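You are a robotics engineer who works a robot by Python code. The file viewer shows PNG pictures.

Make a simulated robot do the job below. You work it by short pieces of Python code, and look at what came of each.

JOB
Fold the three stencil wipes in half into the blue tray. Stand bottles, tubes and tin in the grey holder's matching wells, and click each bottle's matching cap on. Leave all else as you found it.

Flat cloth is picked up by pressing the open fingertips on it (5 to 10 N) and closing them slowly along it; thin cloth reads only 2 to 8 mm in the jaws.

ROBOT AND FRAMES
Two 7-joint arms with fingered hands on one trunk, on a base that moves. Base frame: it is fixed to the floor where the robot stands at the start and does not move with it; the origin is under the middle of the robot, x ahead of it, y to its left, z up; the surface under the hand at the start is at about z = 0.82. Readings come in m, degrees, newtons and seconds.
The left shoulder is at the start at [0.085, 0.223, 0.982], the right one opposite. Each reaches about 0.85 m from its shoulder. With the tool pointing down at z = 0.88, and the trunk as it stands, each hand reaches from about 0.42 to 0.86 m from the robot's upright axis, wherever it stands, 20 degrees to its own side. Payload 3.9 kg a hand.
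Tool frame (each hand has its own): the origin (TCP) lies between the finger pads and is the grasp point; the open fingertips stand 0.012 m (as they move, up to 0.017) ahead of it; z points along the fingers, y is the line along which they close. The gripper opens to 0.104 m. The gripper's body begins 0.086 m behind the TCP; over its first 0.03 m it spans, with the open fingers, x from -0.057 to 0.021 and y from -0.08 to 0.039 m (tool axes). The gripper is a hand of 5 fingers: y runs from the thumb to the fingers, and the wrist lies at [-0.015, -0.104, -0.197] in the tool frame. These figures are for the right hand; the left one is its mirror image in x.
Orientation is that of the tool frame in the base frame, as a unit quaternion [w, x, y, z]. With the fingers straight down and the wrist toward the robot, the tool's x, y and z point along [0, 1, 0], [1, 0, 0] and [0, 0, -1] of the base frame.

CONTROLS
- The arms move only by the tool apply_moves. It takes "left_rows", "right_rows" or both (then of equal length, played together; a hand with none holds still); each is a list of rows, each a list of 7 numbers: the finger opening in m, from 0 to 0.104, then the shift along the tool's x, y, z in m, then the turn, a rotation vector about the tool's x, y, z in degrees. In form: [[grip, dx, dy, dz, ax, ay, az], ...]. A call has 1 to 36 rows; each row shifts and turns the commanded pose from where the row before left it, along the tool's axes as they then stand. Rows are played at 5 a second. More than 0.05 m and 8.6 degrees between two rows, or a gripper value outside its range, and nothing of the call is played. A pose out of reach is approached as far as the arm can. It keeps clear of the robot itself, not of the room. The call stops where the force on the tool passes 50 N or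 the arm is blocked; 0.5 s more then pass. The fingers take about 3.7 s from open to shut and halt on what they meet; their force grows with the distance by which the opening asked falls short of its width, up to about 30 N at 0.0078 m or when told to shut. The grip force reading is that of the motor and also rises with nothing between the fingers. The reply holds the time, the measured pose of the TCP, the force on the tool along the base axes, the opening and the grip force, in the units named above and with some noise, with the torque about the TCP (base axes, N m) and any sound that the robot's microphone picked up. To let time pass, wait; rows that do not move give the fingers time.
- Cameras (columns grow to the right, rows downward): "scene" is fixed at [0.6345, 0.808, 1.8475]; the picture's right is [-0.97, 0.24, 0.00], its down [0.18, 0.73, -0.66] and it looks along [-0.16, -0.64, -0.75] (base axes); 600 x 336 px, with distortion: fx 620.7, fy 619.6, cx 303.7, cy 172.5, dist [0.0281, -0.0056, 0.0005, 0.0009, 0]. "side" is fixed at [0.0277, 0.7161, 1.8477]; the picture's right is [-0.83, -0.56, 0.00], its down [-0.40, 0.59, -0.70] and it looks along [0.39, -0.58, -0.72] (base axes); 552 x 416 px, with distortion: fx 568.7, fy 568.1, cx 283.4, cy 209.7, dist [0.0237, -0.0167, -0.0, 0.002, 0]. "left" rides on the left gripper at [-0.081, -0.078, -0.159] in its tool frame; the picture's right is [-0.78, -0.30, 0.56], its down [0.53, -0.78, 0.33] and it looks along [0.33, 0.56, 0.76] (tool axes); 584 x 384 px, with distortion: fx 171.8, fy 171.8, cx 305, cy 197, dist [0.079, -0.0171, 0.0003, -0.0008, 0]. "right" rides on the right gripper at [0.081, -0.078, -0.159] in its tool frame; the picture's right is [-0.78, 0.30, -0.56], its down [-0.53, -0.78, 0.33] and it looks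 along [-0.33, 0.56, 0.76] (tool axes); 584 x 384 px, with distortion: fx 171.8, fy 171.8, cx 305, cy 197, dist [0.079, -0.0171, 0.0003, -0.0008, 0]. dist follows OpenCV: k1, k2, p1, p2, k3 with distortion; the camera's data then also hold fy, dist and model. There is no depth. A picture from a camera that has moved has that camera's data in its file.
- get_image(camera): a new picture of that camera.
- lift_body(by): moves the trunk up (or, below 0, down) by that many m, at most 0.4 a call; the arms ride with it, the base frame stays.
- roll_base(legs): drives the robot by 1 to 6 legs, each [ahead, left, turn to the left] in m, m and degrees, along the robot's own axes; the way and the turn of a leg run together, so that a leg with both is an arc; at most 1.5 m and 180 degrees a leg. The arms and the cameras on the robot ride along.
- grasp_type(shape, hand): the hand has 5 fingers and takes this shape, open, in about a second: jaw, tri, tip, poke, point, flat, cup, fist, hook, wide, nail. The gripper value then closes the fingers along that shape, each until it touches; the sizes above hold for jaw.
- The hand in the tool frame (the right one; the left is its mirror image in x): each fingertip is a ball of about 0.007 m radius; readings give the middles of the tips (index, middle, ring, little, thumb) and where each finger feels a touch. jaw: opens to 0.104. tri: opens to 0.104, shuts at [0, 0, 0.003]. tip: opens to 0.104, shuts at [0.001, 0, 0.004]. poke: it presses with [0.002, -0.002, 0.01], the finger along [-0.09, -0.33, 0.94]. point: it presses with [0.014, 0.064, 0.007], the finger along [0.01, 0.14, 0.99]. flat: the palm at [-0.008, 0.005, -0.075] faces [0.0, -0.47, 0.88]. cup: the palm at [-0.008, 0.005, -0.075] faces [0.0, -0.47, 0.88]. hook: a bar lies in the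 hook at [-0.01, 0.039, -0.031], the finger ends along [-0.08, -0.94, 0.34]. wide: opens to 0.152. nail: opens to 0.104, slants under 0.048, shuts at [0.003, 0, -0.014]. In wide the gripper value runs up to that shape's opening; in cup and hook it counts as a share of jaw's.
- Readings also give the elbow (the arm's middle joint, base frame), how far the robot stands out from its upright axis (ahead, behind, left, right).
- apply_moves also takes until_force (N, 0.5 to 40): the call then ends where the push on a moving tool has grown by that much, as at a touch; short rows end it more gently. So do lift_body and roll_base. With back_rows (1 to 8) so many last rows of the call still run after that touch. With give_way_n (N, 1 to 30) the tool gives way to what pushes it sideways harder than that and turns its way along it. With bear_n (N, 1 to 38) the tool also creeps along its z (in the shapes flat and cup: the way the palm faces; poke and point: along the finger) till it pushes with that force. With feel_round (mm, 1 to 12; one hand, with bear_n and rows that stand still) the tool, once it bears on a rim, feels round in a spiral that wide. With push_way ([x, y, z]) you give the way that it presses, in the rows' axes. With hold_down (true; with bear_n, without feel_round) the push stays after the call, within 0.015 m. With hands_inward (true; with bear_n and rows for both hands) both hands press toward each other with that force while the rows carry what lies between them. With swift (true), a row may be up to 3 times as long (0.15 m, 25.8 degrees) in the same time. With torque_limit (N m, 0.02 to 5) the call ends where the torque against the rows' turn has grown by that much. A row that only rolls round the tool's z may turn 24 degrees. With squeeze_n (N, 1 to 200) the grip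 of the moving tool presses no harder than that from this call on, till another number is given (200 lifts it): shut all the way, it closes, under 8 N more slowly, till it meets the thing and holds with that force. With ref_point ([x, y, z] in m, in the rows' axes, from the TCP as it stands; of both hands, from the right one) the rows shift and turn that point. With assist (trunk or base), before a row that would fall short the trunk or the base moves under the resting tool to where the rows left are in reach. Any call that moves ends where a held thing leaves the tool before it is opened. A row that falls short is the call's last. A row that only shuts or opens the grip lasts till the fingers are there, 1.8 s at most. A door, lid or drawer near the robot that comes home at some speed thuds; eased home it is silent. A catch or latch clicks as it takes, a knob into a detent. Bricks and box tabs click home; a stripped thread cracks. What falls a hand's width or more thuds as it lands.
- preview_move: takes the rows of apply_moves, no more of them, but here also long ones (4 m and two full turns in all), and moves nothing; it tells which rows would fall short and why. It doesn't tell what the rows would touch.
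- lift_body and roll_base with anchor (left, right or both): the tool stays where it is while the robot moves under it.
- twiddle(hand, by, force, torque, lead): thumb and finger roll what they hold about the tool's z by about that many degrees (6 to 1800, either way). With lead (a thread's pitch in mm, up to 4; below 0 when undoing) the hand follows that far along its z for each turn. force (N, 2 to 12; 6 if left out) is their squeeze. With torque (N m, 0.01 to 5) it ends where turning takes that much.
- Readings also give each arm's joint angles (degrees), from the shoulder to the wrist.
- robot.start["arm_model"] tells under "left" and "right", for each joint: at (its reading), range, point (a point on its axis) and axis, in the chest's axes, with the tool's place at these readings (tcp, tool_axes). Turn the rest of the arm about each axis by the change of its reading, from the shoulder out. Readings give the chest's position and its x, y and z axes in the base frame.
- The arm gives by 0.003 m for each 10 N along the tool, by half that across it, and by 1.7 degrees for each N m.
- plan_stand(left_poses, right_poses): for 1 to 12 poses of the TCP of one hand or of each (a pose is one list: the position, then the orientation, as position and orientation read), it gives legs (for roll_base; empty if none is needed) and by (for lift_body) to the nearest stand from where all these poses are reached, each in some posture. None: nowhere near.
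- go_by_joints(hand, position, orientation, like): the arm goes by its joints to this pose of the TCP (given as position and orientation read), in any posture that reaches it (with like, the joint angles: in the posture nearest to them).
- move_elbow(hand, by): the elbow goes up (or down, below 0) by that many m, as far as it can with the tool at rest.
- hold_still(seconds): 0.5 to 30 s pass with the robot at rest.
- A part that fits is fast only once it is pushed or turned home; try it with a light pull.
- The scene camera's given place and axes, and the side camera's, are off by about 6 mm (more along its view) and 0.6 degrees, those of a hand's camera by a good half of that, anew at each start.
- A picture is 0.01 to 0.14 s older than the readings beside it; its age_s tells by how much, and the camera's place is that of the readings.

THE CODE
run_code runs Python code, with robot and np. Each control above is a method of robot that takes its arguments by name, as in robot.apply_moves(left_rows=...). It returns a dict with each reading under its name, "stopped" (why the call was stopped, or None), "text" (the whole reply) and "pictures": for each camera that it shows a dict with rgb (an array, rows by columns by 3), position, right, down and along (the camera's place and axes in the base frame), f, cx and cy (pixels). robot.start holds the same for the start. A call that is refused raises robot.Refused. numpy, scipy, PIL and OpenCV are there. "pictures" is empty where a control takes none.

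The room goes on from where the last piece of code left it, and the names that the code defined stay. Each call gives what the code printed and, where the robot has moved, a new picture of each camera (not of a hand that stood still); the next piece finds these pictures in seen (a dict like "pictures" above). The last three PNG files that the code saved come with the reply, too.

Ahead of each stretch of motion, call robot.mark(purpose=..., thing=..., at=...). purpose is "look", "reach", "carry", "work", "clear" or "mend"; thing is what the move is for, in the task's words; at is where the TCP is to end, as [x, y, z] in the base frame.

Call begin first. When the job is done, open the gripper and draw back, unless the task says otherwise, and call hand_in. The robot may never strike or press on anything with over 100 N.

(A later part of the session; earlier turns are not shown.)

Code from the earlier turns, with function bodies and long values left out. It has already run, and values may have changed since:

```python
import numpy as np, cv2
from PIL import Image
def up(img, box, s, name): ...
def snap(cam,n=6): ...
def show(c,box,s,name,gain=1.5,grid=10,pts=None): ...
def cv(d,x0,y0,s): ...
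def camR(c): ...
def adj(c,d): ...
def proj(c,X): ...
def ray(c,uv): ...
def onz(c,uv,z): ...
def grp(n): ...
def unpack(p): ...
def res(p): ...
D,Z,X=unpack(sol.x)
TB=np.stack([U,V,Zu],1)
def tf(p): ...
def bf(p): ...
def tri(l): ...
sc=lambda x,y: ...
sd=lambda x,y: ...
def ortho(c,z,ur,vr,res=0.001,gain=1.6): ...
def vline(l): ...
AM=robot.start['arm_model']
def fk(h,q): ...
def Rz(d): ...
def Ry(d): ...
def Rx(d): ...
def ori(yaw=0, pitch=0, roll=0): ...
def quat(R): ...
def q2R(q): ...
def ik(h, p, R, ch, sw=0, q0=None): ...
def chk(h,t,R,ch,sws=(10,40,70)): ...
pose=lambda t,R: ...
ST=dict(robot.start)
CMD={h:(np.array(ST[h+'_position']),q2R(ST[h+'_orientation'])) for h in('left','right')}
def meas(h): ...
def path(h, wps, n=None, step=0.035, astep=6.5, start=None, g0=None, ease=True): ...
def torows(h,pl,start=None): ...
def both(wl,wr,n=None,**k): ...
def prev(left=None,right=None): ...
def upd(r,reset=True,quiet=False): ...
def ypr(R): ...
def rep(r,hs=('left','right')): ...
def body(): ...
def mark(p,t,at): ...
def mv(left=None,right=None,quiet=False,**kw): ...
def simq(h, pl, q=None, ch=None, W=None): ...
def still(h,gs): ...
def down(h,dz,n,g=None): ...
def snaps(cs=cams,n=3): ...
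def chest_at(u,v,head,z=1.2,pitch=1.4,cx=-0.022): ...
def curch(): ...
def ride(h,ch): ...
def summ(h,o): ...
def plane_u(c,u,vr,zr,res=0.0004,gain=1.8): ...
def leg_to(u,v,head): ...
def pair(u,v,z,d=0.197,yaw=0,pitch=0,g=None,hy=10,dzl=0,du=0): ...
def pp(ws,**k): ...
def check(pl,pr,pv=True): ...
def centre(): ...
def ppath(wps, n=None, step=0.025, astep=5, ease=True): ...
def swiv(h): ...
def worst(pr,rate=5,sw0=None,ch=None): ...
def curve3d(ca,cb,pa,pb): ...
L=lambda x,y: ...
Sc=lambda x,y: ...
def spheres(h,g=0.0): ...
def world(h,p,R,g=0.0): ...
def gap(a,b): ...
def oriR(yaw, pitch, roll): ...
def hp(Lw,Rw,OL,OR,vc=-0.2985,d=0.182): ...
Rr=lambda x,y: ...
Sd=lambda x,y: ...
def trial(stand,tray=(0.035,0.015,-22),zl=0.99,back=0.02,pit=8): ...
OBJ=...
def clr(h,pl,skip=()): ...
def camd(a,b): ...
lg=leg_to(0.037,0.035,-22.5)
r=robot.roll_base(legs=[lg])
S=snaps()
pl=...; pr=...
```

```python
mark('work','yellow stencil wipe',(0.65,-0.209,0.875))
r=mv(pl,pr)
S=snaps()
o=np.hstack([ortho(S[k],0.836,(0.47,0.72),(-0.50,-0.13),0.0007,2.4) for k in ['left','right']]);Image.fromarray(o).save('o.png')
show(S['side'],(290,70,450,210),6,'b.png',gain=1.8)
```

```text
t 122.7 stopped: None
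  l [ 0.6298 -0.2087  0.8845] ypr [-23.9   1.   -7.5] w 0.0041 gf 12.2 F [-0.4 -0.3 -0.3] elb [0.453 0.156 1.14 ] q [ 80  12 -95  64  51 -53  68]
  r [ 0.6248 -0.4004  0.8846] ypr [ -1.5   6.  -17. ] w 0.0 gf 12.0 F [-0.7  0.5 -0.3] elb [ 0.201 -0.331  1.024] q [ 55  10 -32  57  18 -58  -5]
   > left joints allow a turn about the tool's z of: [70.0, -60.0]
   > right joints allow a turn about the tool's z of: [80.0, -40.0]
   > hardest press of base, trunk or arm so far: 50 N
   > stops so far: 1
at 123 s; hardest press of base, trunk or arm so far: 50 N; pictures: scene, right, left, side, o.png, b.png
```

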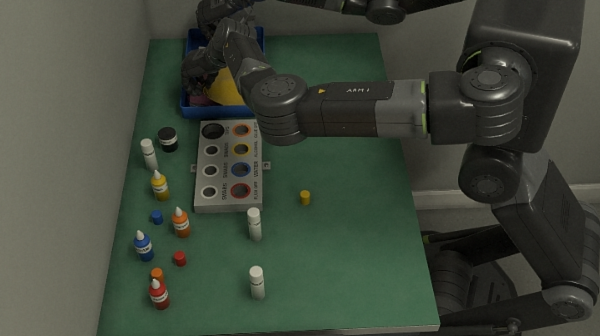

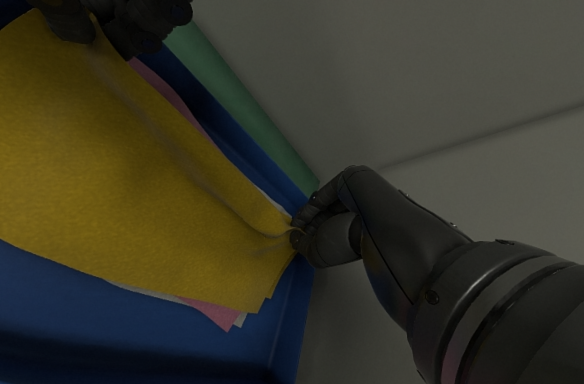

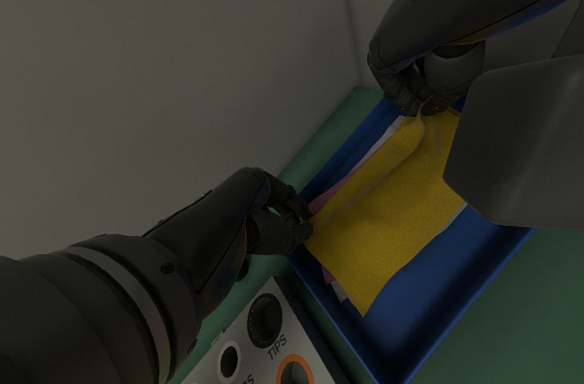

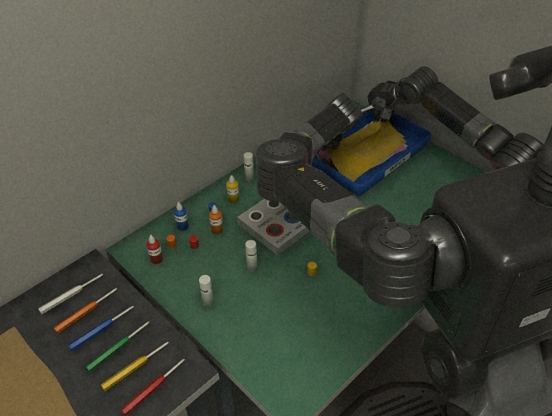

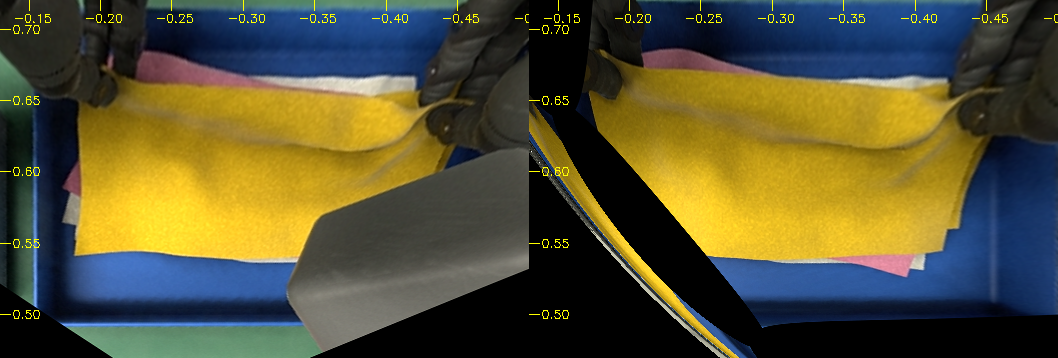

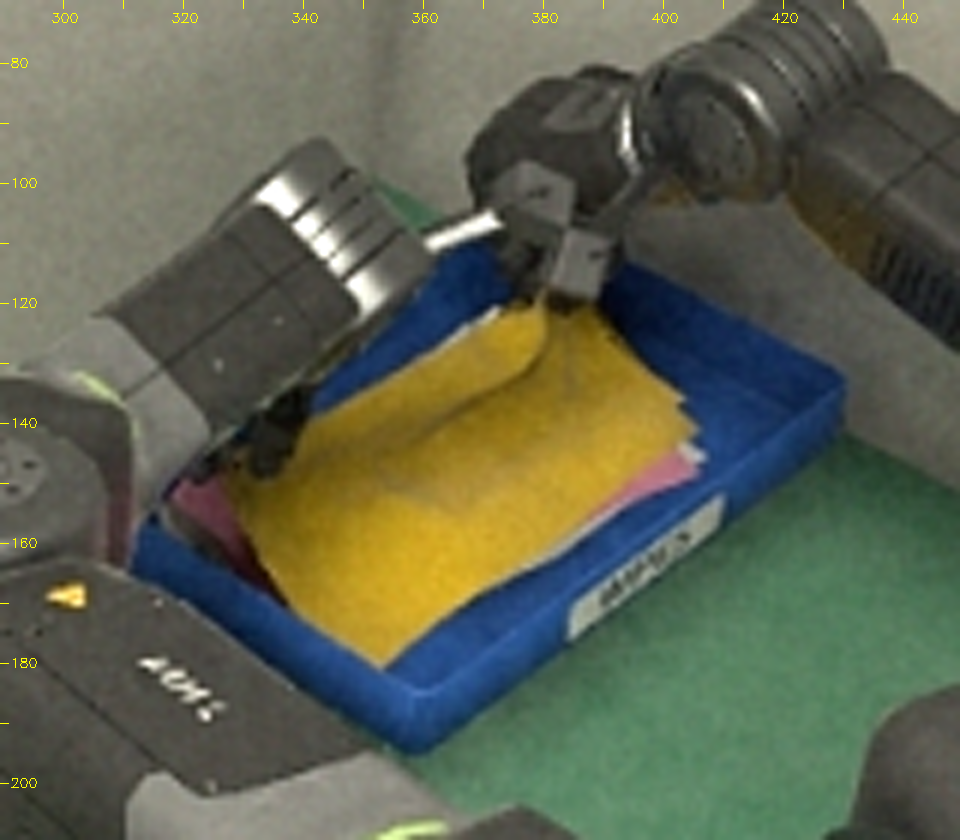

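```python
pl,pr=both([((0.650,-0.209,0.876),ori(-24,0,-6),0)],[((0.643,-0.401,0.867),ori(-2,6,-17),0)],n=3)
print([round(gap(a,b),3) for a,b in zip(pl,pr)])
r=mv(pl,pr)
S=snaps()
o=np.hstack([ortho(S[k],0.836,(0.47,0.72),(-0.50,-0.13),0.0007,2.4) for k in ['left','right']]);Image.fromarray(o).save('o.png')
```

```text
[np.float64(0.017), np.float64(0.019), np.float64(0.021)]
t 124.0 stopped: None
  l [ 0.6499 -0.2088  0.876 ] ypr [-23.8   0.1  -6.3] w 0.0041 gf 12.6 F [-0.1 -0.  -0.3] elb [0.448 0.14  1.136] q [ 80   9 -94  56  54 -51  62]
  r [ 0.6433 -0.4005  0.8672] ypr [ -2.    5.8 -16.8] w 0.0 gf 11.7 F [-0.3  0.6 -0.1] elb [ 0.218 -0.317  1.037] q [ 58   7 -32  46  17 -52  -6]
   > left joints allow a turn about the tool's z of: [60.0, -50.0]
   > right joints allow a turn about the tool's z of: [60.0, -30.0]
   > hardest press of base, trunk or arm so far: 50 N
   > stops so far: 1
at 124 s; hardest press of base, trunk or arm so far: 50 N; pictures: scene, right, left, side, o.png
```

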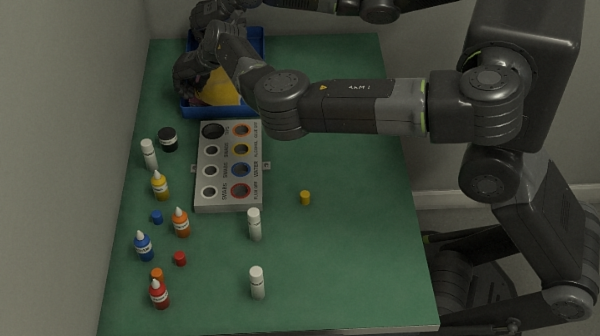

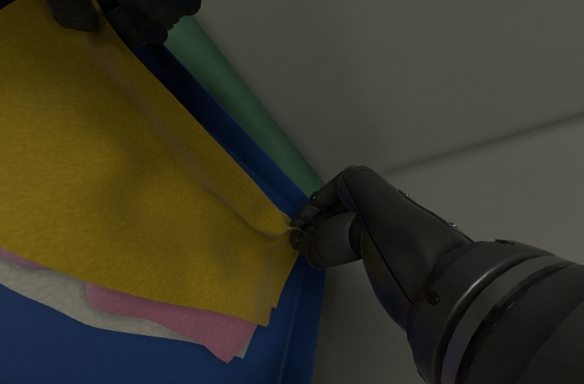

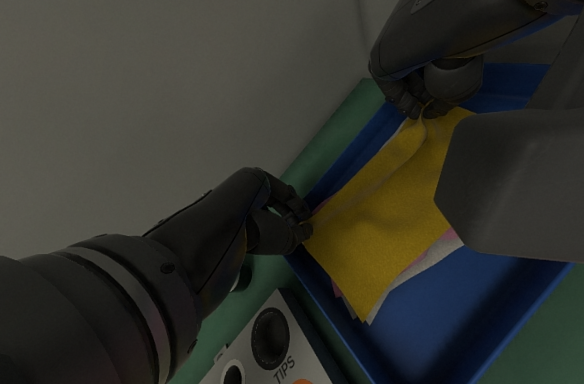

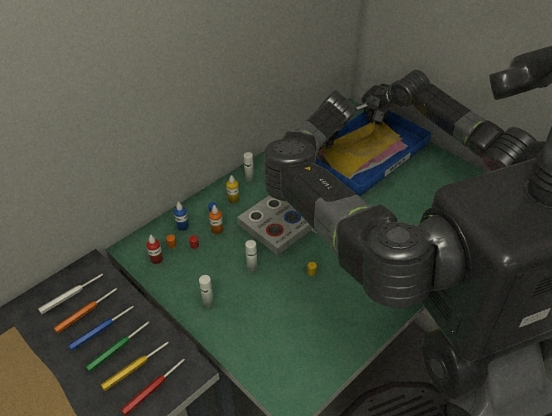

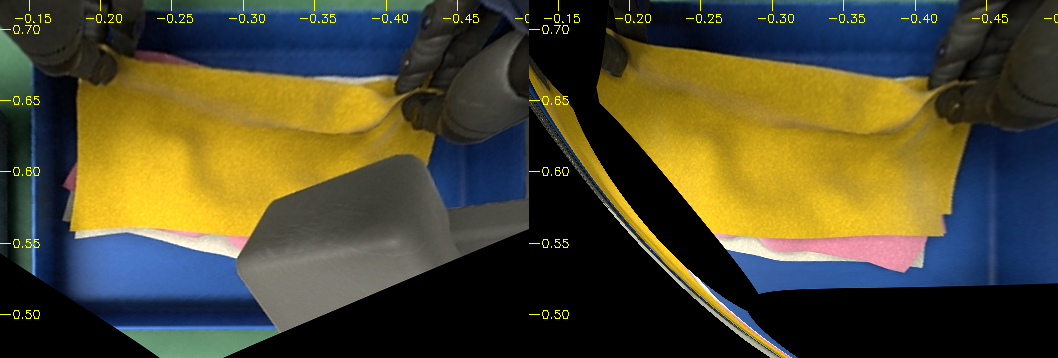

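```python
import time
mark('clear','yellow stencil wipe',(0.64,-0.18,0.95))
r=mv(still('left',[0.034]),still('right',[0.036]),quiet=True)
pl,pr=both([((0.648,-0.207,0.912),ori(-24,0,-6),0.04),((0.640,-0.180,0.955),ori(-24,0,-4),0.046)],[((0.638,-0.400,0.905),ori(-2,6,-17),0.042),((0.575,-0.392,0.952),ori(0,8,-14),0.05)],n=6)
check(pl,pr,pv=False);print([round(gap(a,b),3) for a,b in zip(pl,pr)],worst(pr,3))
r=mv(pl,pr)
S=snaps()
o=np.hstack([ortho(S[k],0.838,(0.47,0.72),(-0.50,-0.13),0.0007,2.2) for k in ['left','right']]);Image.fromarray(o).save('o.png')
show(S['side'],(290,70,450,210),6,'b.png',gain=1.8)
```

```text
    left err 0.000 margin [ 83  33  53  54 106  54 109] elbow v 0.139..0.176 z>1.14 end [ 87  17 -93  70  58 -61  63] [0.46 0.18 1.18]
    right err 0.000 margin [112  31 115  46 140  44 166] elbow v -0.362..-0.321 z>1.01 end [ 50  18 -28  79  24 -71  -4] [ 0.17 -0.36  1.01]
    cams 0.059  sep 0.192..0.222  rows 6
    worst elbow v, wrist v, J4, J6, err [(-0.326, -0.357, 47, -53, 0.0), (-0.336, -0.356, 51, -56, 0.0), (-0.351, -0.359, 57, -59, 0.0), (-0.371, -0.361, 66, -62, 0.0), (-0.388, -0.362, 73, -65, 0.0), (-0.403, -0.363, 79, -66, 0.0)]
[np.float64(0.017), np.float64(0.013), np.float64(0.013), np.float64(0.022), np.float64(0.037), np.float64(0.051)] -0.403
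t 127.3 stopped: None
  l [ 0.6411 -0.1799  0.9542] ypr [-23.8  -0.   -4.3] w 0.044 gf 0.1 F [-0.   0.1 -0.5] elb [0.463 0.178 1.181] q [ 88  17 -93  70  58 -61  63]
  r [ 0.5761 -0.3921  0.9517] ypr [ -0.1   8.  -14.3] w 0.0485 gf 0.2 F [-0.7  0.1 -0.3] elb [ 0.166 -0.361  1.01 ] q [ 50  18 -27  79  23 -72  -4]
   > left joints allow a turn about the tool's z of: [80.0, -70.0]
   > right joints allow a turn about the tool's z of: [120.0, -70.0]
   > hardest press of base, trunk or arm so far: 50 N
   > stops so far: 1
at 127 s; hardest press of base, trunk or arm so far: 50 N; pictures: scene, right, left, side, o.png, b.png
```

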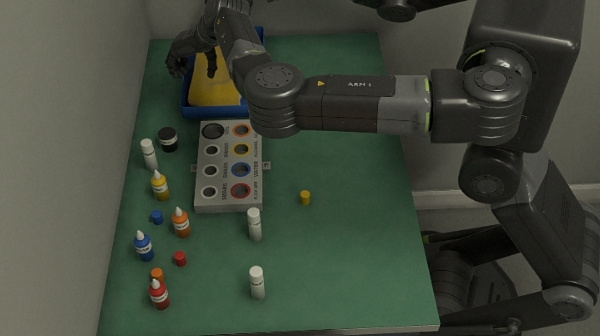

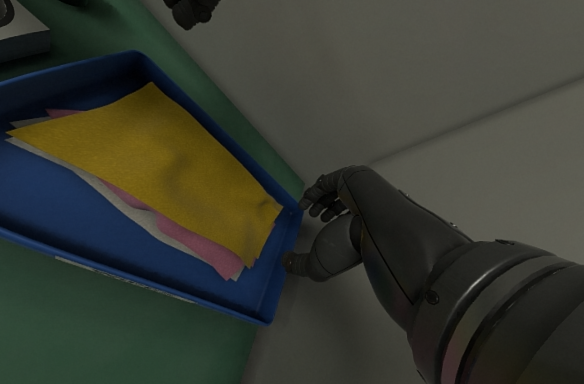

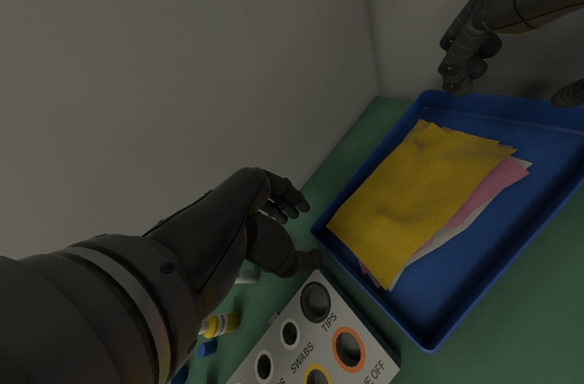

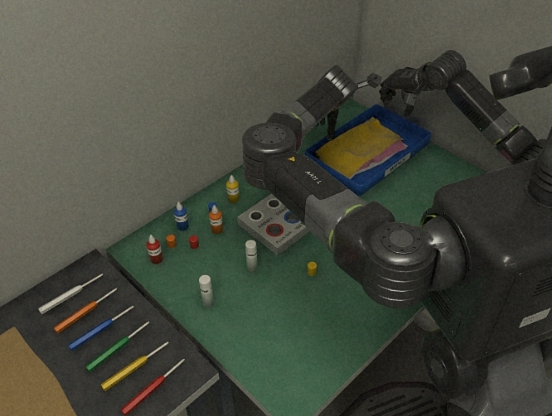

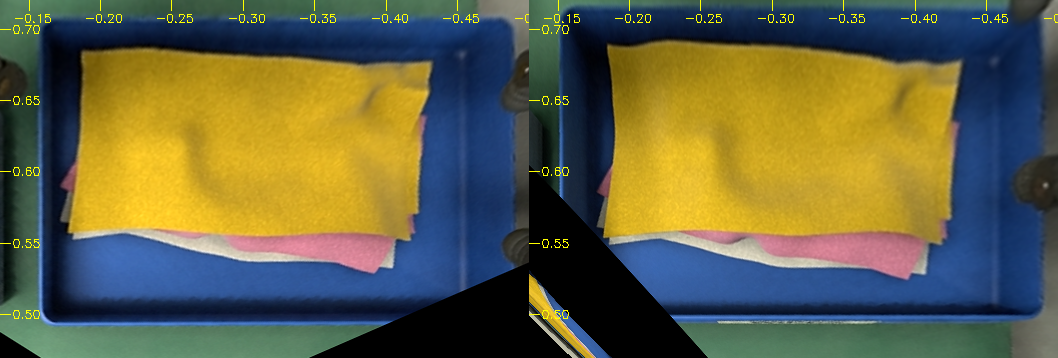

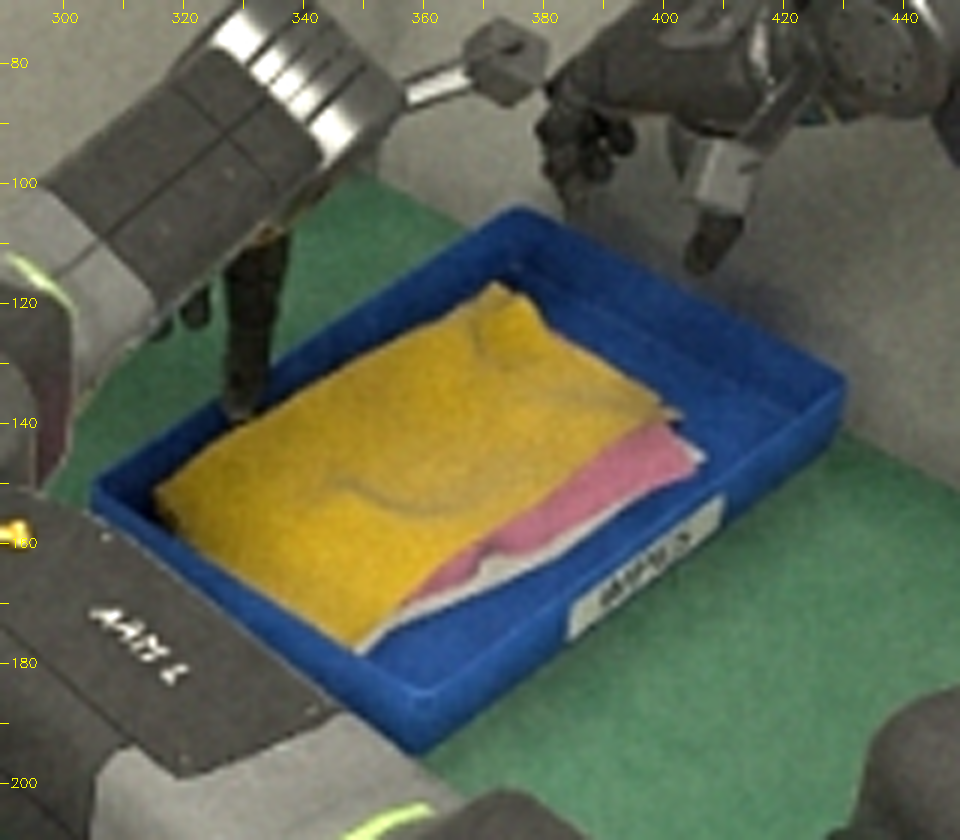

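```python
S=snaps(n=8)
show(S['scene'],(125,120,205,320),6,'a.png',gain=1.5)
show(S['side'],(135,140,295,280),7,'b.png',gain=1.8)
show(S['left'],(160,260,420,384),5,'c.png',gain=2.2)
print(D)
print({k:tf(v).round(4) for k,v in X.items()})
```

```text
{'scene': array([-0.0006,  0.0017, -0.0001, -0.0059,  0.0084,  0.0008]), 'side': array([-0.0003,  0.0014,  0.0035, -0.0021, -0.0024, -0.0011]), 'right': array([ 0.0008, -0.0004,  0.0005, -0.0019, -0.0008, -0.0022]), 'left': array([-0.    ,  0.0005, -0.0064,  0.0064,  0.0018, -0.0037])}
{'T1': array([0.5127, 0.3211, 0.9045]), 'T2': array([0.5174, 0.1888, 0.9045]), 'T3': array([ 0.7424, -0.0072,  0.9045]), 'cB': array([0.7159, 0.1384, 0.8459]), 'cO': array([0.7016, 0.2772, 0.8459]), 'cR': array([0.6621, 0.2407, 0.8459]), 'cY': array([0.4141, 0.101 , 0.8459]), 'hFL': array([0.6418, 0.1232, 0.8477]), 'hFR': array([ 0.642 , -0.1256,  0.8477]), 'hNL': array([0.5034, 0.1225, 0.8477]), 'hNR': array([ 0.5032, -0.1255,  0.8477]), 'nB': array([0.7304, 0.2228, 0.9064]), 'nO': array([0.6627, 0.1702, 0.9066]), 'nR': array([0.6906, 0.3289, 0.906 ]), 'nY': array([0.7136, 0.0736, 0.9062]), 'pFL': array([ 0.4565, -0.2084,  0.8213]), 'pFR': array([ 0.4559, -0.4539,  0.8213]), 'pNL': array([ 0.2052, -0.2059,  0.8213]), 'pNR': array([ 0.2061, -0.452 ,  0.8213]), 'tin': array([ 0.7115, -0.072 ,  0.8657]), 'w1': array([0.6126, 0.0879, 0.8477]), 'w2': array([0.6125, 0.0283, 0.8477]), 'w3': array([ 0.6127, -0.0314,  0.8477]), 'wB': array([0.5478, 0.0283, 0.8477]), 'wK': array([ 0.6123, -0.0909,  0.8477]), 'wO': array([ 0.5478, -0.0915,  0.8477]), 'wR': array([0.5476, 0.0873, 0.8477]), 'wY': array([ 0.5477, -0.0316,  0.8477]), 'whFL': array([0.4548, 0.3733, 0.8213]), 'whFR': array([0.459 , 0.1243, 0.8213]), 'whNL': array([0.2031, 0.3712, 0.8213]), 'whNR':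 array([0.2074, 0.122 , 0.8213]), 'yFL': array([0.4612, 0.0775, 0.8213]), 'yFR': array([ 0.4516, -0.1693,  0.8213]), 'yNL': array([0.2097, 0.0885, 0.8213]), 'yNR': array([ 0.2007, -0.1594,  0.8213])}
at 127 s; hardest press of base, trunk or arm so far: 50 N; pictures: a.png, b.png, c.png
```

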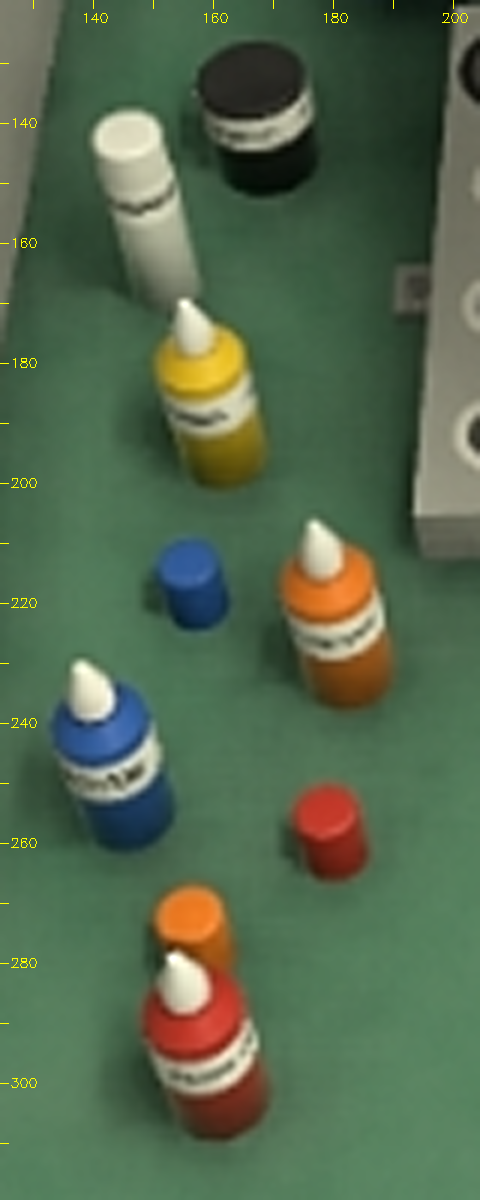

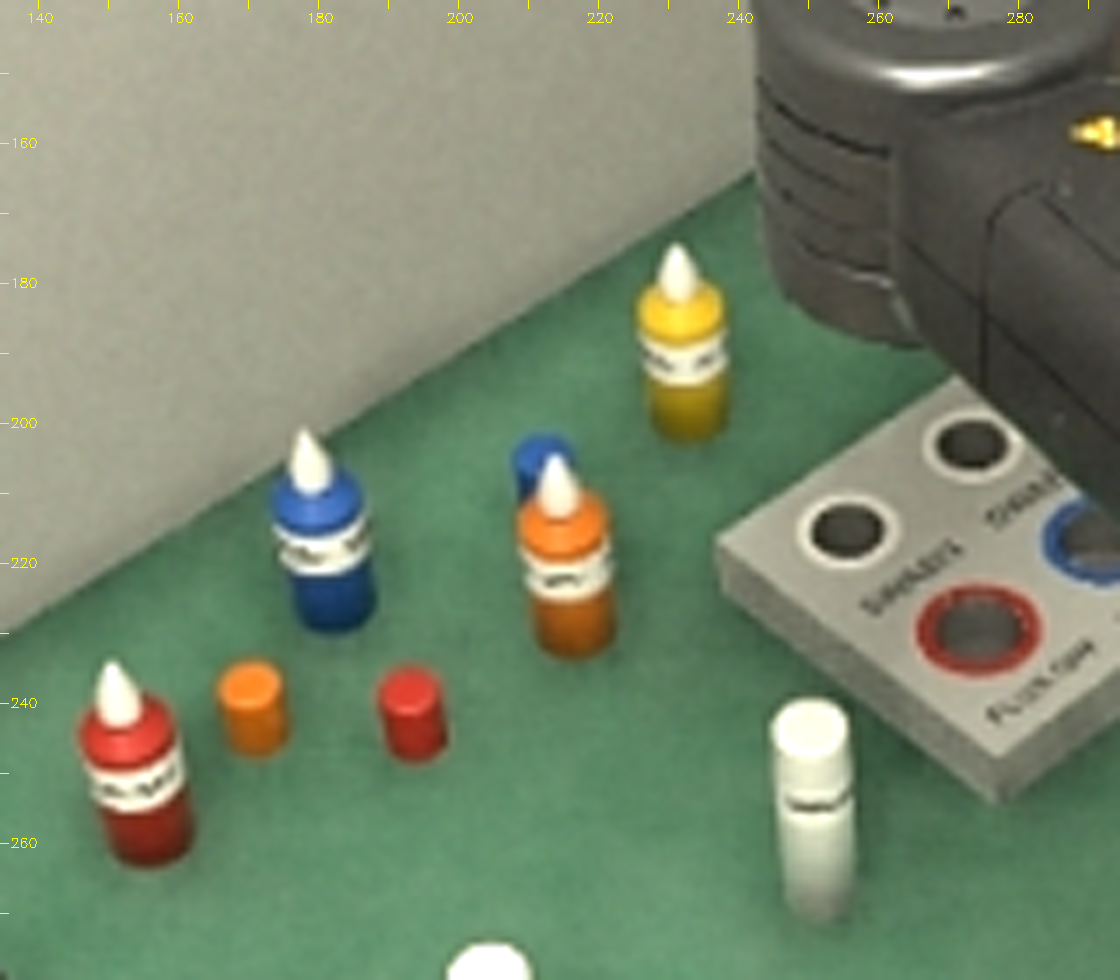

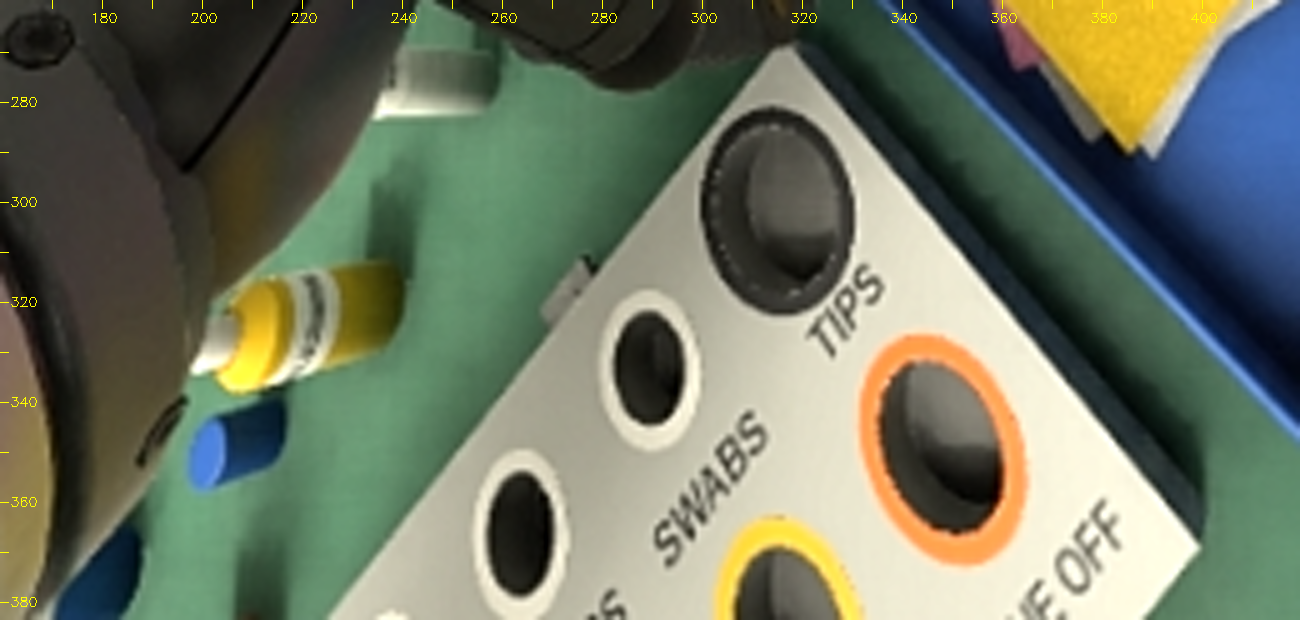

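```python
from scipy.ndimage import map_coordinates, gaussian_filter1d
from scipy.optimize import least_squares
def bfa(P): return np.asarray(P,float)@TB.T
def tfa(P): return np.asarray(P,float)@TB
assert np.allclose(bfa([0.5,0.1,0.8]),bf([0.5,0.1,0.8]))
def samp(c,uv):
    img=c['f32'];return np.stack([map_coordinates(img[...,k],[uv[...,1],uv[...,0]],order=3,mode='nearest') for k in range(3)],-1)
def spl(c):
    if 'spl' not in c:
        from scipy.ndimage import spline_filter
        c['spl']=[spline_filter(c['f32'][...,k].astype(float),3,mode='nearest') for k in range(3)]
    return c['spl']
def samp(c,uv):
    s=spl(c);return np.stack([map_coordinates(s[k],[uv[...,1],uv[...,0]],order=3,mode='nearest',prefilter=False) for k in range(3)],-1)
def edges(c,uv,nr,rng=2.0):
    t=np.arange(-rng-0.75,rng+0.76,0.125)
    I=samp(c,uv[:,None]+nr[:,None]*t[None,:,None])
    G=np.linalg.norm(gaussian_filter1d(I,3.5,axis=1,order=1,mode='nearest'),axis=2)*8
    k=G[:,6:-6].argmax(1)+6;i=np.arange(len(uv))
    a,b,d=G[i,k-1],G[i,k],G[i,k+1];off=0.5*(a-d)/np.minimum(a-2*b+d,-1e-9)
    ok=(k>6)&(k<len(t)-7)
    H,W=c['f32'].shape[:2];ok&=(uv[:,0]>4)&(uv[:,0]<W-5)&(uv[:,1]>4)&(uv[:,1]<H-5)
    return uv+nr*(t[k]+np.clip(off,-1,1)*0.125)[:,None],np.where(ok,b,0)
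def circ(cen,r,a): return bfa(np.stack([cen[0]+r*np.cos(a),cen[1]+r*np.sin(a),np.full(len(a),cen[2])],1))
def circ2d(c,cen,r,a):
    uv=proj(c,circ(cen,r,a));tg=proj(c,circ(cen,r,a+0.01))-uv;nr=np.stack([tg[:,1],-tg[:,0]],1);nr/=np.linalg.norm(nr,axis=1,keepdims=True)
    return uv,nr
def fitcirc(c,cen,r,rng=2.0,n=48,gmin=6,it=3,a=None):
    a=np.linspace(0,2*np.pi,n,endpoint=False) if a is None else a;x=np.array([cen[0],cen[1],r])
    for i in range(it):
        uv,nr=circ2d(c,(x[0],x[1],cen[2]),x[2],a);e,g=edges(c,uv,nr,rng if i==0 else 1.2);m=g>gmin
        if m.sum()<10: return None
        f=lambda y:((proj(c,circ((y[0],y[1],cen[2]),y[2],a[m]))-e[m])*nr[m]).sum(1)
        s=least_squares(f,x,loss='soft_l1',f_scale=0.2,x_scale=1e-3);x=s.x
    return x,float(np.median(abs(s.fun))),int(m.sum()),(e[m],nr[m],a[m])
Image.fromarray(ortho(S['left'],0.8477,(0.49,0.66),(-0.14,0.06),0.0002,2.0)).save('o.png')
for k,ri,ro in[('wK',0.021,0.0255),('wO',0.0158,0.0215),('w3',0.0125,0.018),('w2',0.0125,0.018)]:
    for r_ in(ri,ro):
        o=fitcirc(S['left'],tf(X[k]),r_);print(k,None if o is None else (o[0].round(4),round(o[1],2),o[2]))
```

```text
wK (array([ 0.6138, -0.0902,  0.0237]), 0.29, 40)
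wK (array([ 0.6155, -0.0924,  0.0261]), 0.08, 48)
wO (array([ 0.5504, -0.0925,  0.016 ]), 0.08, 48)
wO (array([ 0.5504, -0.0925,  0.0212]), 0.08, 48)
w3 (array([ 0.6154, -0.0322,  0.013 ]), 0.07, 48)
w3 (array([ 0.6126, -0.0313,  0.0156]), 0.31, 40)
w2 (array([0.6154, 0.0282, 0.0131]), 0.06, 48)
w2 (array([0.6128, 0.027 , 0.0151]), 0.23, 30)
at 127 s; hardest press of base, trunk or arm so far: 50 N; pictures: o.png
```

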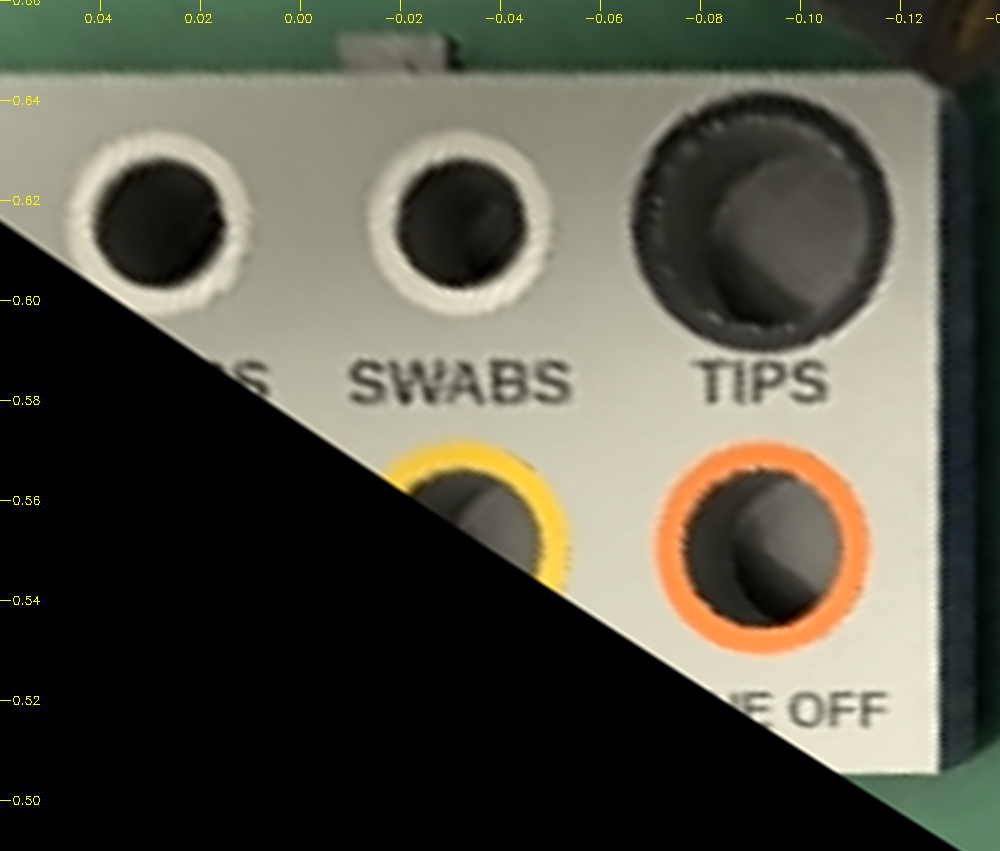

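```python
for k in list(OBJ):
    c,r_,z=OBJ[k];OBJ[k]=(c,{'b':0.014,'T':0.011,'t':0.0195,'c':0.0105}[k[0]],z)
def clr(h,pl,skip=(),top=3):
    out={}
    for P_,R_,g in pl:
        A,ra=world(h,P_,R_,g);A=tfa(A)
        out['wall']=min(out.get('wall',9),(0.80-A[:,0]-ra).min())
        for k,(c,r_,zt) in OBJ.items():
            if k in skip: continue
            parts=[(r_,zt)] if k[0]!='b' else [(r_,zt-0.028),(0.0105 if k in CAPPED else 0.007,zt+(0.006 if k in CAPPED else 0))]
            for r2,z2 in parts:
                dr=np.linalg.norm(A[:,:2]-np.array(c),axis=1)-r2;dz=A[:,2]-z2
                d=np.where((dr>0)&(dz>0),np.hypot(dr,dz),np.maximum(dr,dz))-ra
                out[k]=min(out.get(k,9),d.min())
    return {k:round(float(v),4) for k,v in sorted(out.items(),key=lambda x:x[1])[:top]}
CAPPED=set()
XG=np.array([0.0025,0,0])
def at(c,z,R): # TCP (table) that puts the groove between index and middle on the axis at c
    return np.array([c[0],c[1],z])-tfa(R@XG)
gone=[]
for k,z,g in[('bO',0.868,0.046),('bY',0.868,0.046),('bB',0.868,0.046),('bR',0.868,0.046),('T3',0.893,0.038),('T2',0.893,0.04),('T1',0.893,0.04),('tin',0.860,0.056)]:
    print(k);gone.append(k)
    for yaw in(-45,-30,-15,0,15,30):
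        R=ori(yaw,0,0);p=bf(at(OBJ[k][0],z,R))
        pl=[(p+[0,0,dz],R,g) for dz in(0.06,0.04,0.02,0.01,0)]
        o=simq('left',path('left',[(tf(p),R,g)]))
        print('   ',yaw,clr('left',pl,skip=gone),np.round(o[-1][0]).astype(int),'err %.3f'%o[-1][2],o[-1][1].round(2))
print(AM['left']['range'])
```

```text
bO
    -45 {'cB': 0.0192, 'bB': 0.0288, 'cR': 0.0398} [ 80  66 -99  89  84 -33   2] err 0.000 [0.39 0.44 1.17]
    -30 {'bB': 0.0171, 'cB': 0.0207, 'cR': 0.0473} [  81   66 -101   94   62  -37   35] err 0.000 [0.39 0.44 1.17]
    -15 {'bB': 0.0106, 'cB': 0.0192, 'cR': 0.0502} [  80   65 -100   97   49  -46   60] err 0.000 [0.39 0.44 1.17]
    0 {'bB': 0.0118, 'cB': 0.0209, 'cR': 0.0404} [  80   62 -100   98   43  -58   78] err 0.000 [0.4  0.42 1.17]
    15 {'bB': 0.0169, 'cB': 0.0255, 'cR': 0.0312} [  80   58 -100   97   42  -69   93] err 0.000 [0.42 0.4  1.16]
    30 {'bB': 0.0221, 'cR': 0.0239, 'cB': 0.032} [ 80  53 -99  94  44 -79 105] err 0.000 [0.43 0.38 1.16]
bY
    -45 {'wall': 0.0178, 'T3': 0.0235, 'cB': 0.0364} [ 78  48 -94  73  83 -37   4] err 0.000 [0.44 0.36 1.15]
    -30 {'wall': 0.02, 'T3': 0.0315, 'cB': 0.0438} [ 80  48 -98  78  65 -40  35] err 0.000 [0.44 0.36 1.16]
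    -15 {'wall': 0.026, 'T3': 0.0423, 'cB': 0.0442} [ 80  46 -98  80  53 -49  59] err 0.000 [0.44 0.35 1.16]
    0 {'wall': 0.0329, 'cB': 0.0347, 'T3': 0.0532} [ 81  43 -98  80  47 -59  76] err 0.000 [0.45 0.33 1.15]
    15 {'cB': 0.0258, 'wall': 0.0322, 'T3': 0.0617} [ 81  39 -98  77  46 -69  90] err 0.000 [0.46 0.31 1.15]
    30 {'cB': 0.0191, 'wall': 0.0346, 'T3': 0.0616} [ 81  34 -98  72  48 -78 101] err 0.000 [0.46 0.28 1.15]
bB
    -45 {'wall': 0.001, 'cO': 0.0218, 'cR': 0.0301} [ 74  62 -89  67 104 -39 -27] err 0.000 [0.4  0.42 1.15]
    -30 {'wall': 0.0032, 'cR': 0.0265, 'cO': 0.027} [ 78  63 -96  74  85 -34   7] err 0.000 [0.4  0.43 1.16]
    -15 {'wall': 0.0092, 'cR': 0.0259, 'cO': 0.0338} [ 80  63 -99  79  65 -38  39] err 0.000 [0.4  0.43 1.17]
    0 {'wall': 0.0161, 'cR': 0.0283, 'cO': 0.0412} [ 80  61 -99  81  53 -48  62] err 0.000 [0.41 0.42 1.17]
    15 {'wall': 0.0154, 'cR': 0.0333, 'cO': 0.0418} [ 80  58 -98  81  48 -58  79] err 0.000 [0.42 0.4  1.16]
    30 {'wall': 0.0178, 'cO': 0.0324, 'cR': 0.04} [ 80  53 -98  78  48 -69  92] err 0.000 [0.43 0.38 1.16]
bR
    -45 {'cO': 0.0155, 'wall': 0.0408, 'cR': 0.0591} [ 72  75 -91  71 118 -39 -43] err 0.000 [0.35 0.48 1.17]
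    -30 {'cO': 0.0201, 'wall': 0.043, 'cR': 0.0669} [ 77  77 -98  79  98 -31 -11] err 0.000 [0.34 0.49 1.18]
    -15 {'cO': 0.0265, 'wall': 0.049, 'cR': 0.0751} [  80   78 -101   85   73  -32   26] err 0.000 [0.34 0.49 1.18]
    0 {'cO': 0.0337, 'wall': 0.0559, 'cR': 0.0686} [  79   77 -101   88   56  -41   54] err 0.000 [0.35 0.48 1.18]
    15 {'cO': 0.0411, 'wall': 0.0552, 'cR': 0.0609} [  79   74 -100   90   48  -52   74] err 0.000 [0.36 0.48 1.18]
    30 {'cO': 0.0349, 'cR': 0.0541, 'wall': 0.0576} [  79   71 -100   89   46  -63   89] err 0.000 [0.37 0.46 1.17]
T3
    -45 {'wall': -0.0093, 'tin': 0.0386, 'cB': 0.1153} [ 80  34 -90  58  83 -43   3] err 0.000 [0.46 0.28 1.15]
    -30 {'wall': -0.0068, 'tin': 0.045, 'cB': 0.1224} [ 82  34 -94  63  68 -45  32] err 0.000 [0.46 0.28 1.15]
    -15 {'wall': -0.0005, 'tin': 0.0466, 'cB': 0.1277} [ 83  32 -96  65  58 -52  55] err 0.000 [0.46 0.27 1.16]
    0 {'wall': 0.0061, 'tin': 0.0403, 'cB': 0.1163} [ 83  28 -97  64  52 -61  71] err 0.000 [0.47 0.25 1.16]
    15 {'wall': 0.0053, 'tin': 0.0346, 'cB': 0.1066} [ 83  24 -97  59  51 -70  84] err 0.000 [0.47 0.22 1.16]
    30 {'wall': 0.0075, 'tin': 0.0299, 'cB': 0.0998} [ 83  18 -96  50  52 -78  94] err 0.000 [0.46 0.18 1.15]
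T2
    -45 {'T1': 0.0847, 'cR': 0.1027, 'cY': 0.1217} [  83   86 -105  123   59  -37   28] err 0.000 [0.3  0.51 1.19]
    -30 {'T1': 0.0964, 'cR': 0.1011, 'cY': 0.115} [  81   85 -104  128   43  -46   55] err 0.000 [0.31 0.51 1.19]
    -15 {'T1': 0.0924, 'cR': 0.1038, 'cY': 0.1086} [  80   81 -104  130   35  -58   76] err 0.000 [0.33 0.5  1.19]
    0 {'T1': 0.0799, 'cY': 0.1033, 'cR': 0.1082} [  80   76 -104  131   33  -72   93] err 0.000 [0.35 0.48 1.18]
    15 {'T1': 0.0695, 'cY': 0.0983, 'cR': 0.1128} [  80   71 -103  131   35  -84  107] err 0.000 [0.37 0.46 1.17]
    30 {'T1': 0.0617, 'cY': 0.0956, 'cR': 0.1124} [  80   65 -102  128   40  -95  121] err 0.000 [0.39 0.44 1.17]
T1
    -45 {'cR': 0.1227, 'cO': 0.1402, 'cY': 0.2105} [  82  104 -105  115   92  -32  -17] err 0.000 [0.21 0.55 1.21]
    -30 {'cR': 0.1271, 'cO': 0.1444, 'cY': 0.2173} [  79  104 -104  121   67  -31   20] err 0.000 [0.21 0.55 1.21]
    -15 {'cR': 0.1263, 'cO': 0.149, 'cY': 0.2206} [  79  103 -104  126   46  -39   51] err 0.000 [0.21 0.55 1.21]
    0 {'cR': 0.128, 'cO': 0.1483, 'cY': 0.2129} [  79  101 -105  129   36  -51   73] err 0.000 [0.23 0.55 1.21]
    15 {'cR': 0.1325, 'cO': 0.1499, 'cY': 0.2044} [  79   96 -104  130   33  -64   91] err 0.000 [0.25 0.54 1.2 ]
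    30 {'cR': 0.1373, 'cO': 0.1544, 'cY': 0.1968} [  80   91 -104  130   35  -77  105] err 0.000 [0.28 0.53 1.2 ]
tin
    -45 {'wall': 0.0178, 'cB': 0.165, 'cR': 0.2491} [ 78  27 -93  58  75 -40  15] err 0.000 [0.46 0.24 1.13]
    -30 {'wall': 0.0195, 'cB': 0.176, 'cY': 0.2561} [ 79  26 -96  62  61 -44  43] err 0.000 [0.46 0.23 1.14]
    -15 {'wall': 0.0252, 'cB': 0.1705, 'cY': 0.2565} [ 80  23 -97  62  52 -53  63] err 0.000 [0.46 0.22 1.14]
    0 {'wall': 0.0325, 'cB': 0.1572, 'cY': 0.2642} [ 80  19 -98  59  49 -62  78] err 0.000 [0.46 0.19 1.14]
    15 {'wall': 0.0319, 'cB': 0.1464, 'cR': 0.2572} [ 80  14 -98  53  49 -71  89] err 0.000 [0.46 0.16 1.14]
    30 {'wall': 0.0345, 'cB': 0.1395, 'cR': 0.2474} [ 79   7 -97  42  50 -78  97] err 0.000 [0.44 0.13 1.13]
[[-66.0, 170.0], [-23.0, 147.0], [-147.0, 147.0], [2.0, 144.0], [-164.0, 164.0], [-115.0, 115.0], [-172.0, 172.0]]
at 127 s; hardest press of base, trunk or arm so far: 50 N; pictures: none, as the robot has not moved
```

```python
VIEWS=[]
def look(tag,n=8):
    raw=snap('left',n);c=adj(raw,D['left']);p,R=meas('left')
    VIEWS.append(dict(tag=tag,raw=raw,p=p,R=R,cmd=CMD['left'],tips=np.array(ST['left_fingertips'])));return c
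c=look('tray')
RG=ori(0,0,0)
tgt=at(OBJ['bO'][0],0.932,RG)
pl=path('left',[((0.650,0.0,0.962),ori(-10,0,-1),0.046),((0.660,0.14,0.950),RG,0.046),(tgt,RG,0.046)],step=0.04)
check(pl,None);print(clr('left',pl))
mark('reach','orange bottle',at(OBJ['bO'][0],0.868,RG))
r=mv(pl)
c=look('hO')
show(c,(220,150,480,384),4,'a.png',gain=2.0)
```

```text
left err 0.000 margin [ 80  43  49  41 107  45  97] elbow v 0.197..0.433 z>1.18 end [ 87  64 -98 102  50 -64  73] [0.4  0.43 1.19]
PREVIEW every row is in reach
left fingertips at the last pose, as now bent (base frame): [[0.711, 0.023, 0.927], [0.714, 0.04, 0.927], [0.717, 0.056, 0.931], [0.723, 0.071, 0.943], [0.652, 0.041, 0.928]]
{'bO': 0.0243, 'bB': 0.037, 'bY': 0.0449}
t 130.6 stopped: None
  l [0.6625 0.1678 0.932 ] ypr [-0.   0.2  0. ] w 0.044 gf 0.2 F [ 0.  -0.2  0. ] elb [0.397 0.434 1.191] q [ 88  64 -99 103  50 -64  74]
   > left joints allow a turn about the tool's z of: [160.0, -140.0]
   > hardest press of base, trunk or arm so far: 50 N
   > stops so far: 1
at 131 s; hardest press of base, trunk or arm so far: 50 N; pictures: scene, left, side, a.png
```

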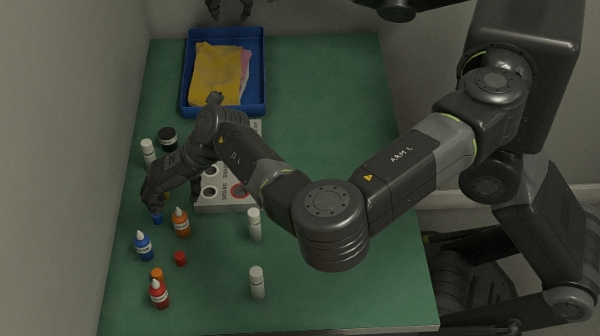

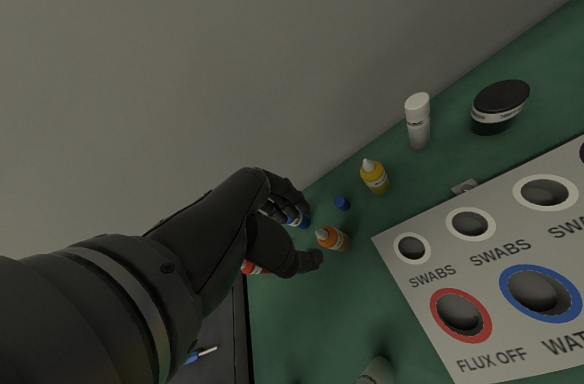

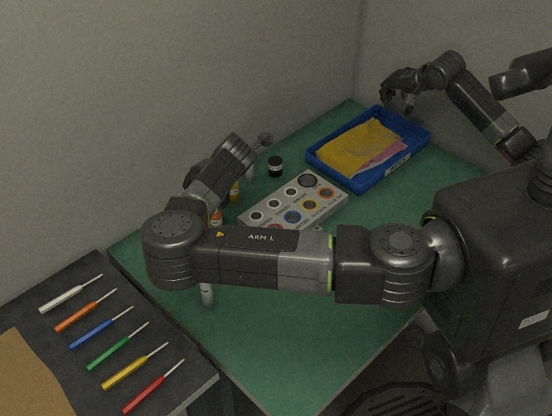

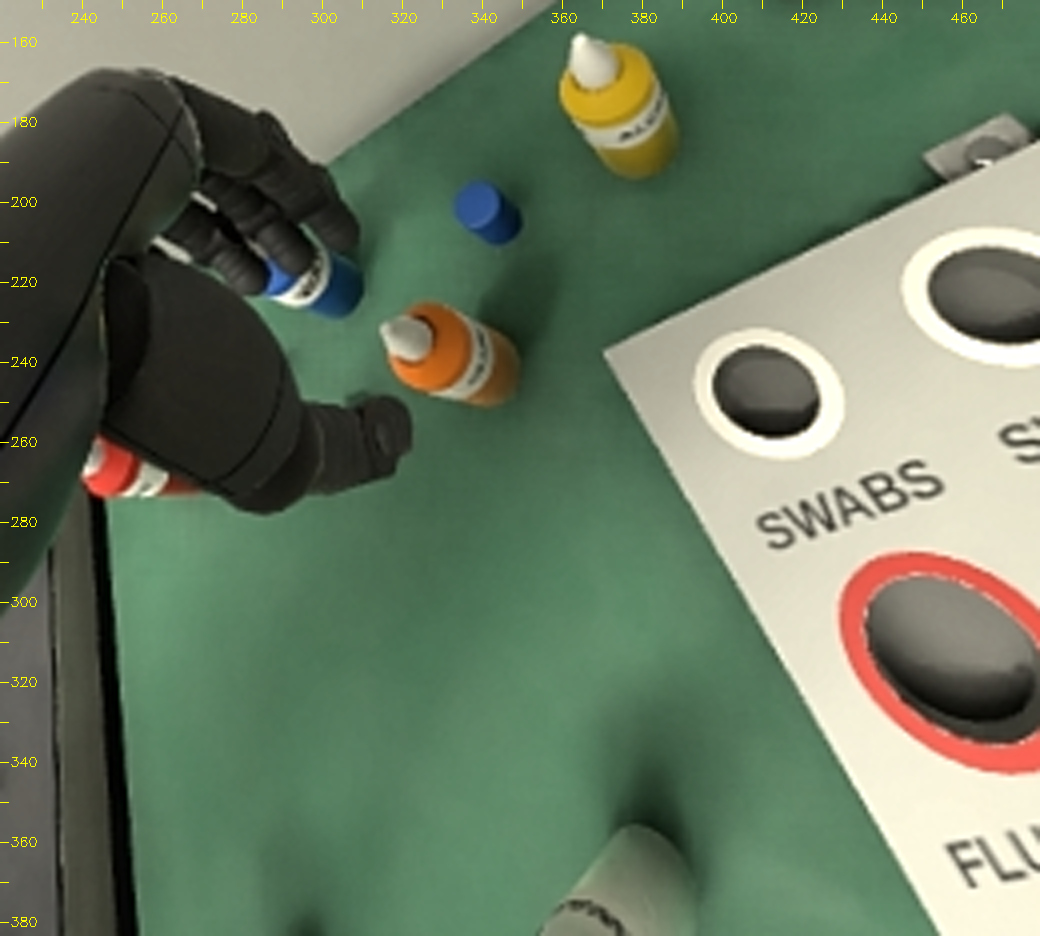

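```python
from scipy.spatial import ConvexHull
from matplotlib.path import Path as MPath
```

```text
Traceback (most recent call last):
  File "code89", line 2, in <module>
    from matplotlib.path import Path as MPath
ModuleNotFoundError: No module named 'matplotlib'
at 131 s; hardest press of base, trunk or arm so far: 50 N; pictures: none, as the robot has not moved
```

```python
WR={'wR':0.016,'wB':0.016,'wY':0.016,'wO':0.016,'w1':0.013,'w2':0.013,'w3':0.013,'wK':0.021}
for k in['wR','wB','w1','w2','w3']:
    x=tf(X[k])+[0.002,0,0]
    for r_ in(WR[k],WR[k]+0.005):
        o=fitcirc(c,x,r_,rng=3);print(k,None if o is None else (o[0].round(4),round(o[1],2),o[2]))
show(c,(340,70,540,210),6,'a.png',gain=2.0)
```

```text
wR (array([0.5492, 0.0873, 0.0159]), 0.14, 48)
wR (array([0.5492, 0.0873, 0.0211]), 0.06, 48)
wB (array([0.5493, 0.0277, 0.0158]), 0.2, 47)
wB (array([0.5494, 0.0275, 0.0211]), 0.08, 42)
w1 (array([0.6142, 0.0875, 0.0131]), 0.08, 48)
w1 (array([0.6142, 0.0875, 0.0181]), 0.07, 48)
w2 (array([0.6143, 0.0277, 0.0131]), 0.04, 48)
w2 (array([0.6143, 0.0277, 0.0182]), 0.06, 48)
w3 (array([ 0.6144, -0.0319,  0.0131]), 0.06, 48)
w3 (array([ 0.6144, -0.032 ,  0.0181]), 0.07, 48)
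at 131 s; hardest press of base, trunk or arm so far: 50 N; pictures: a.png
```

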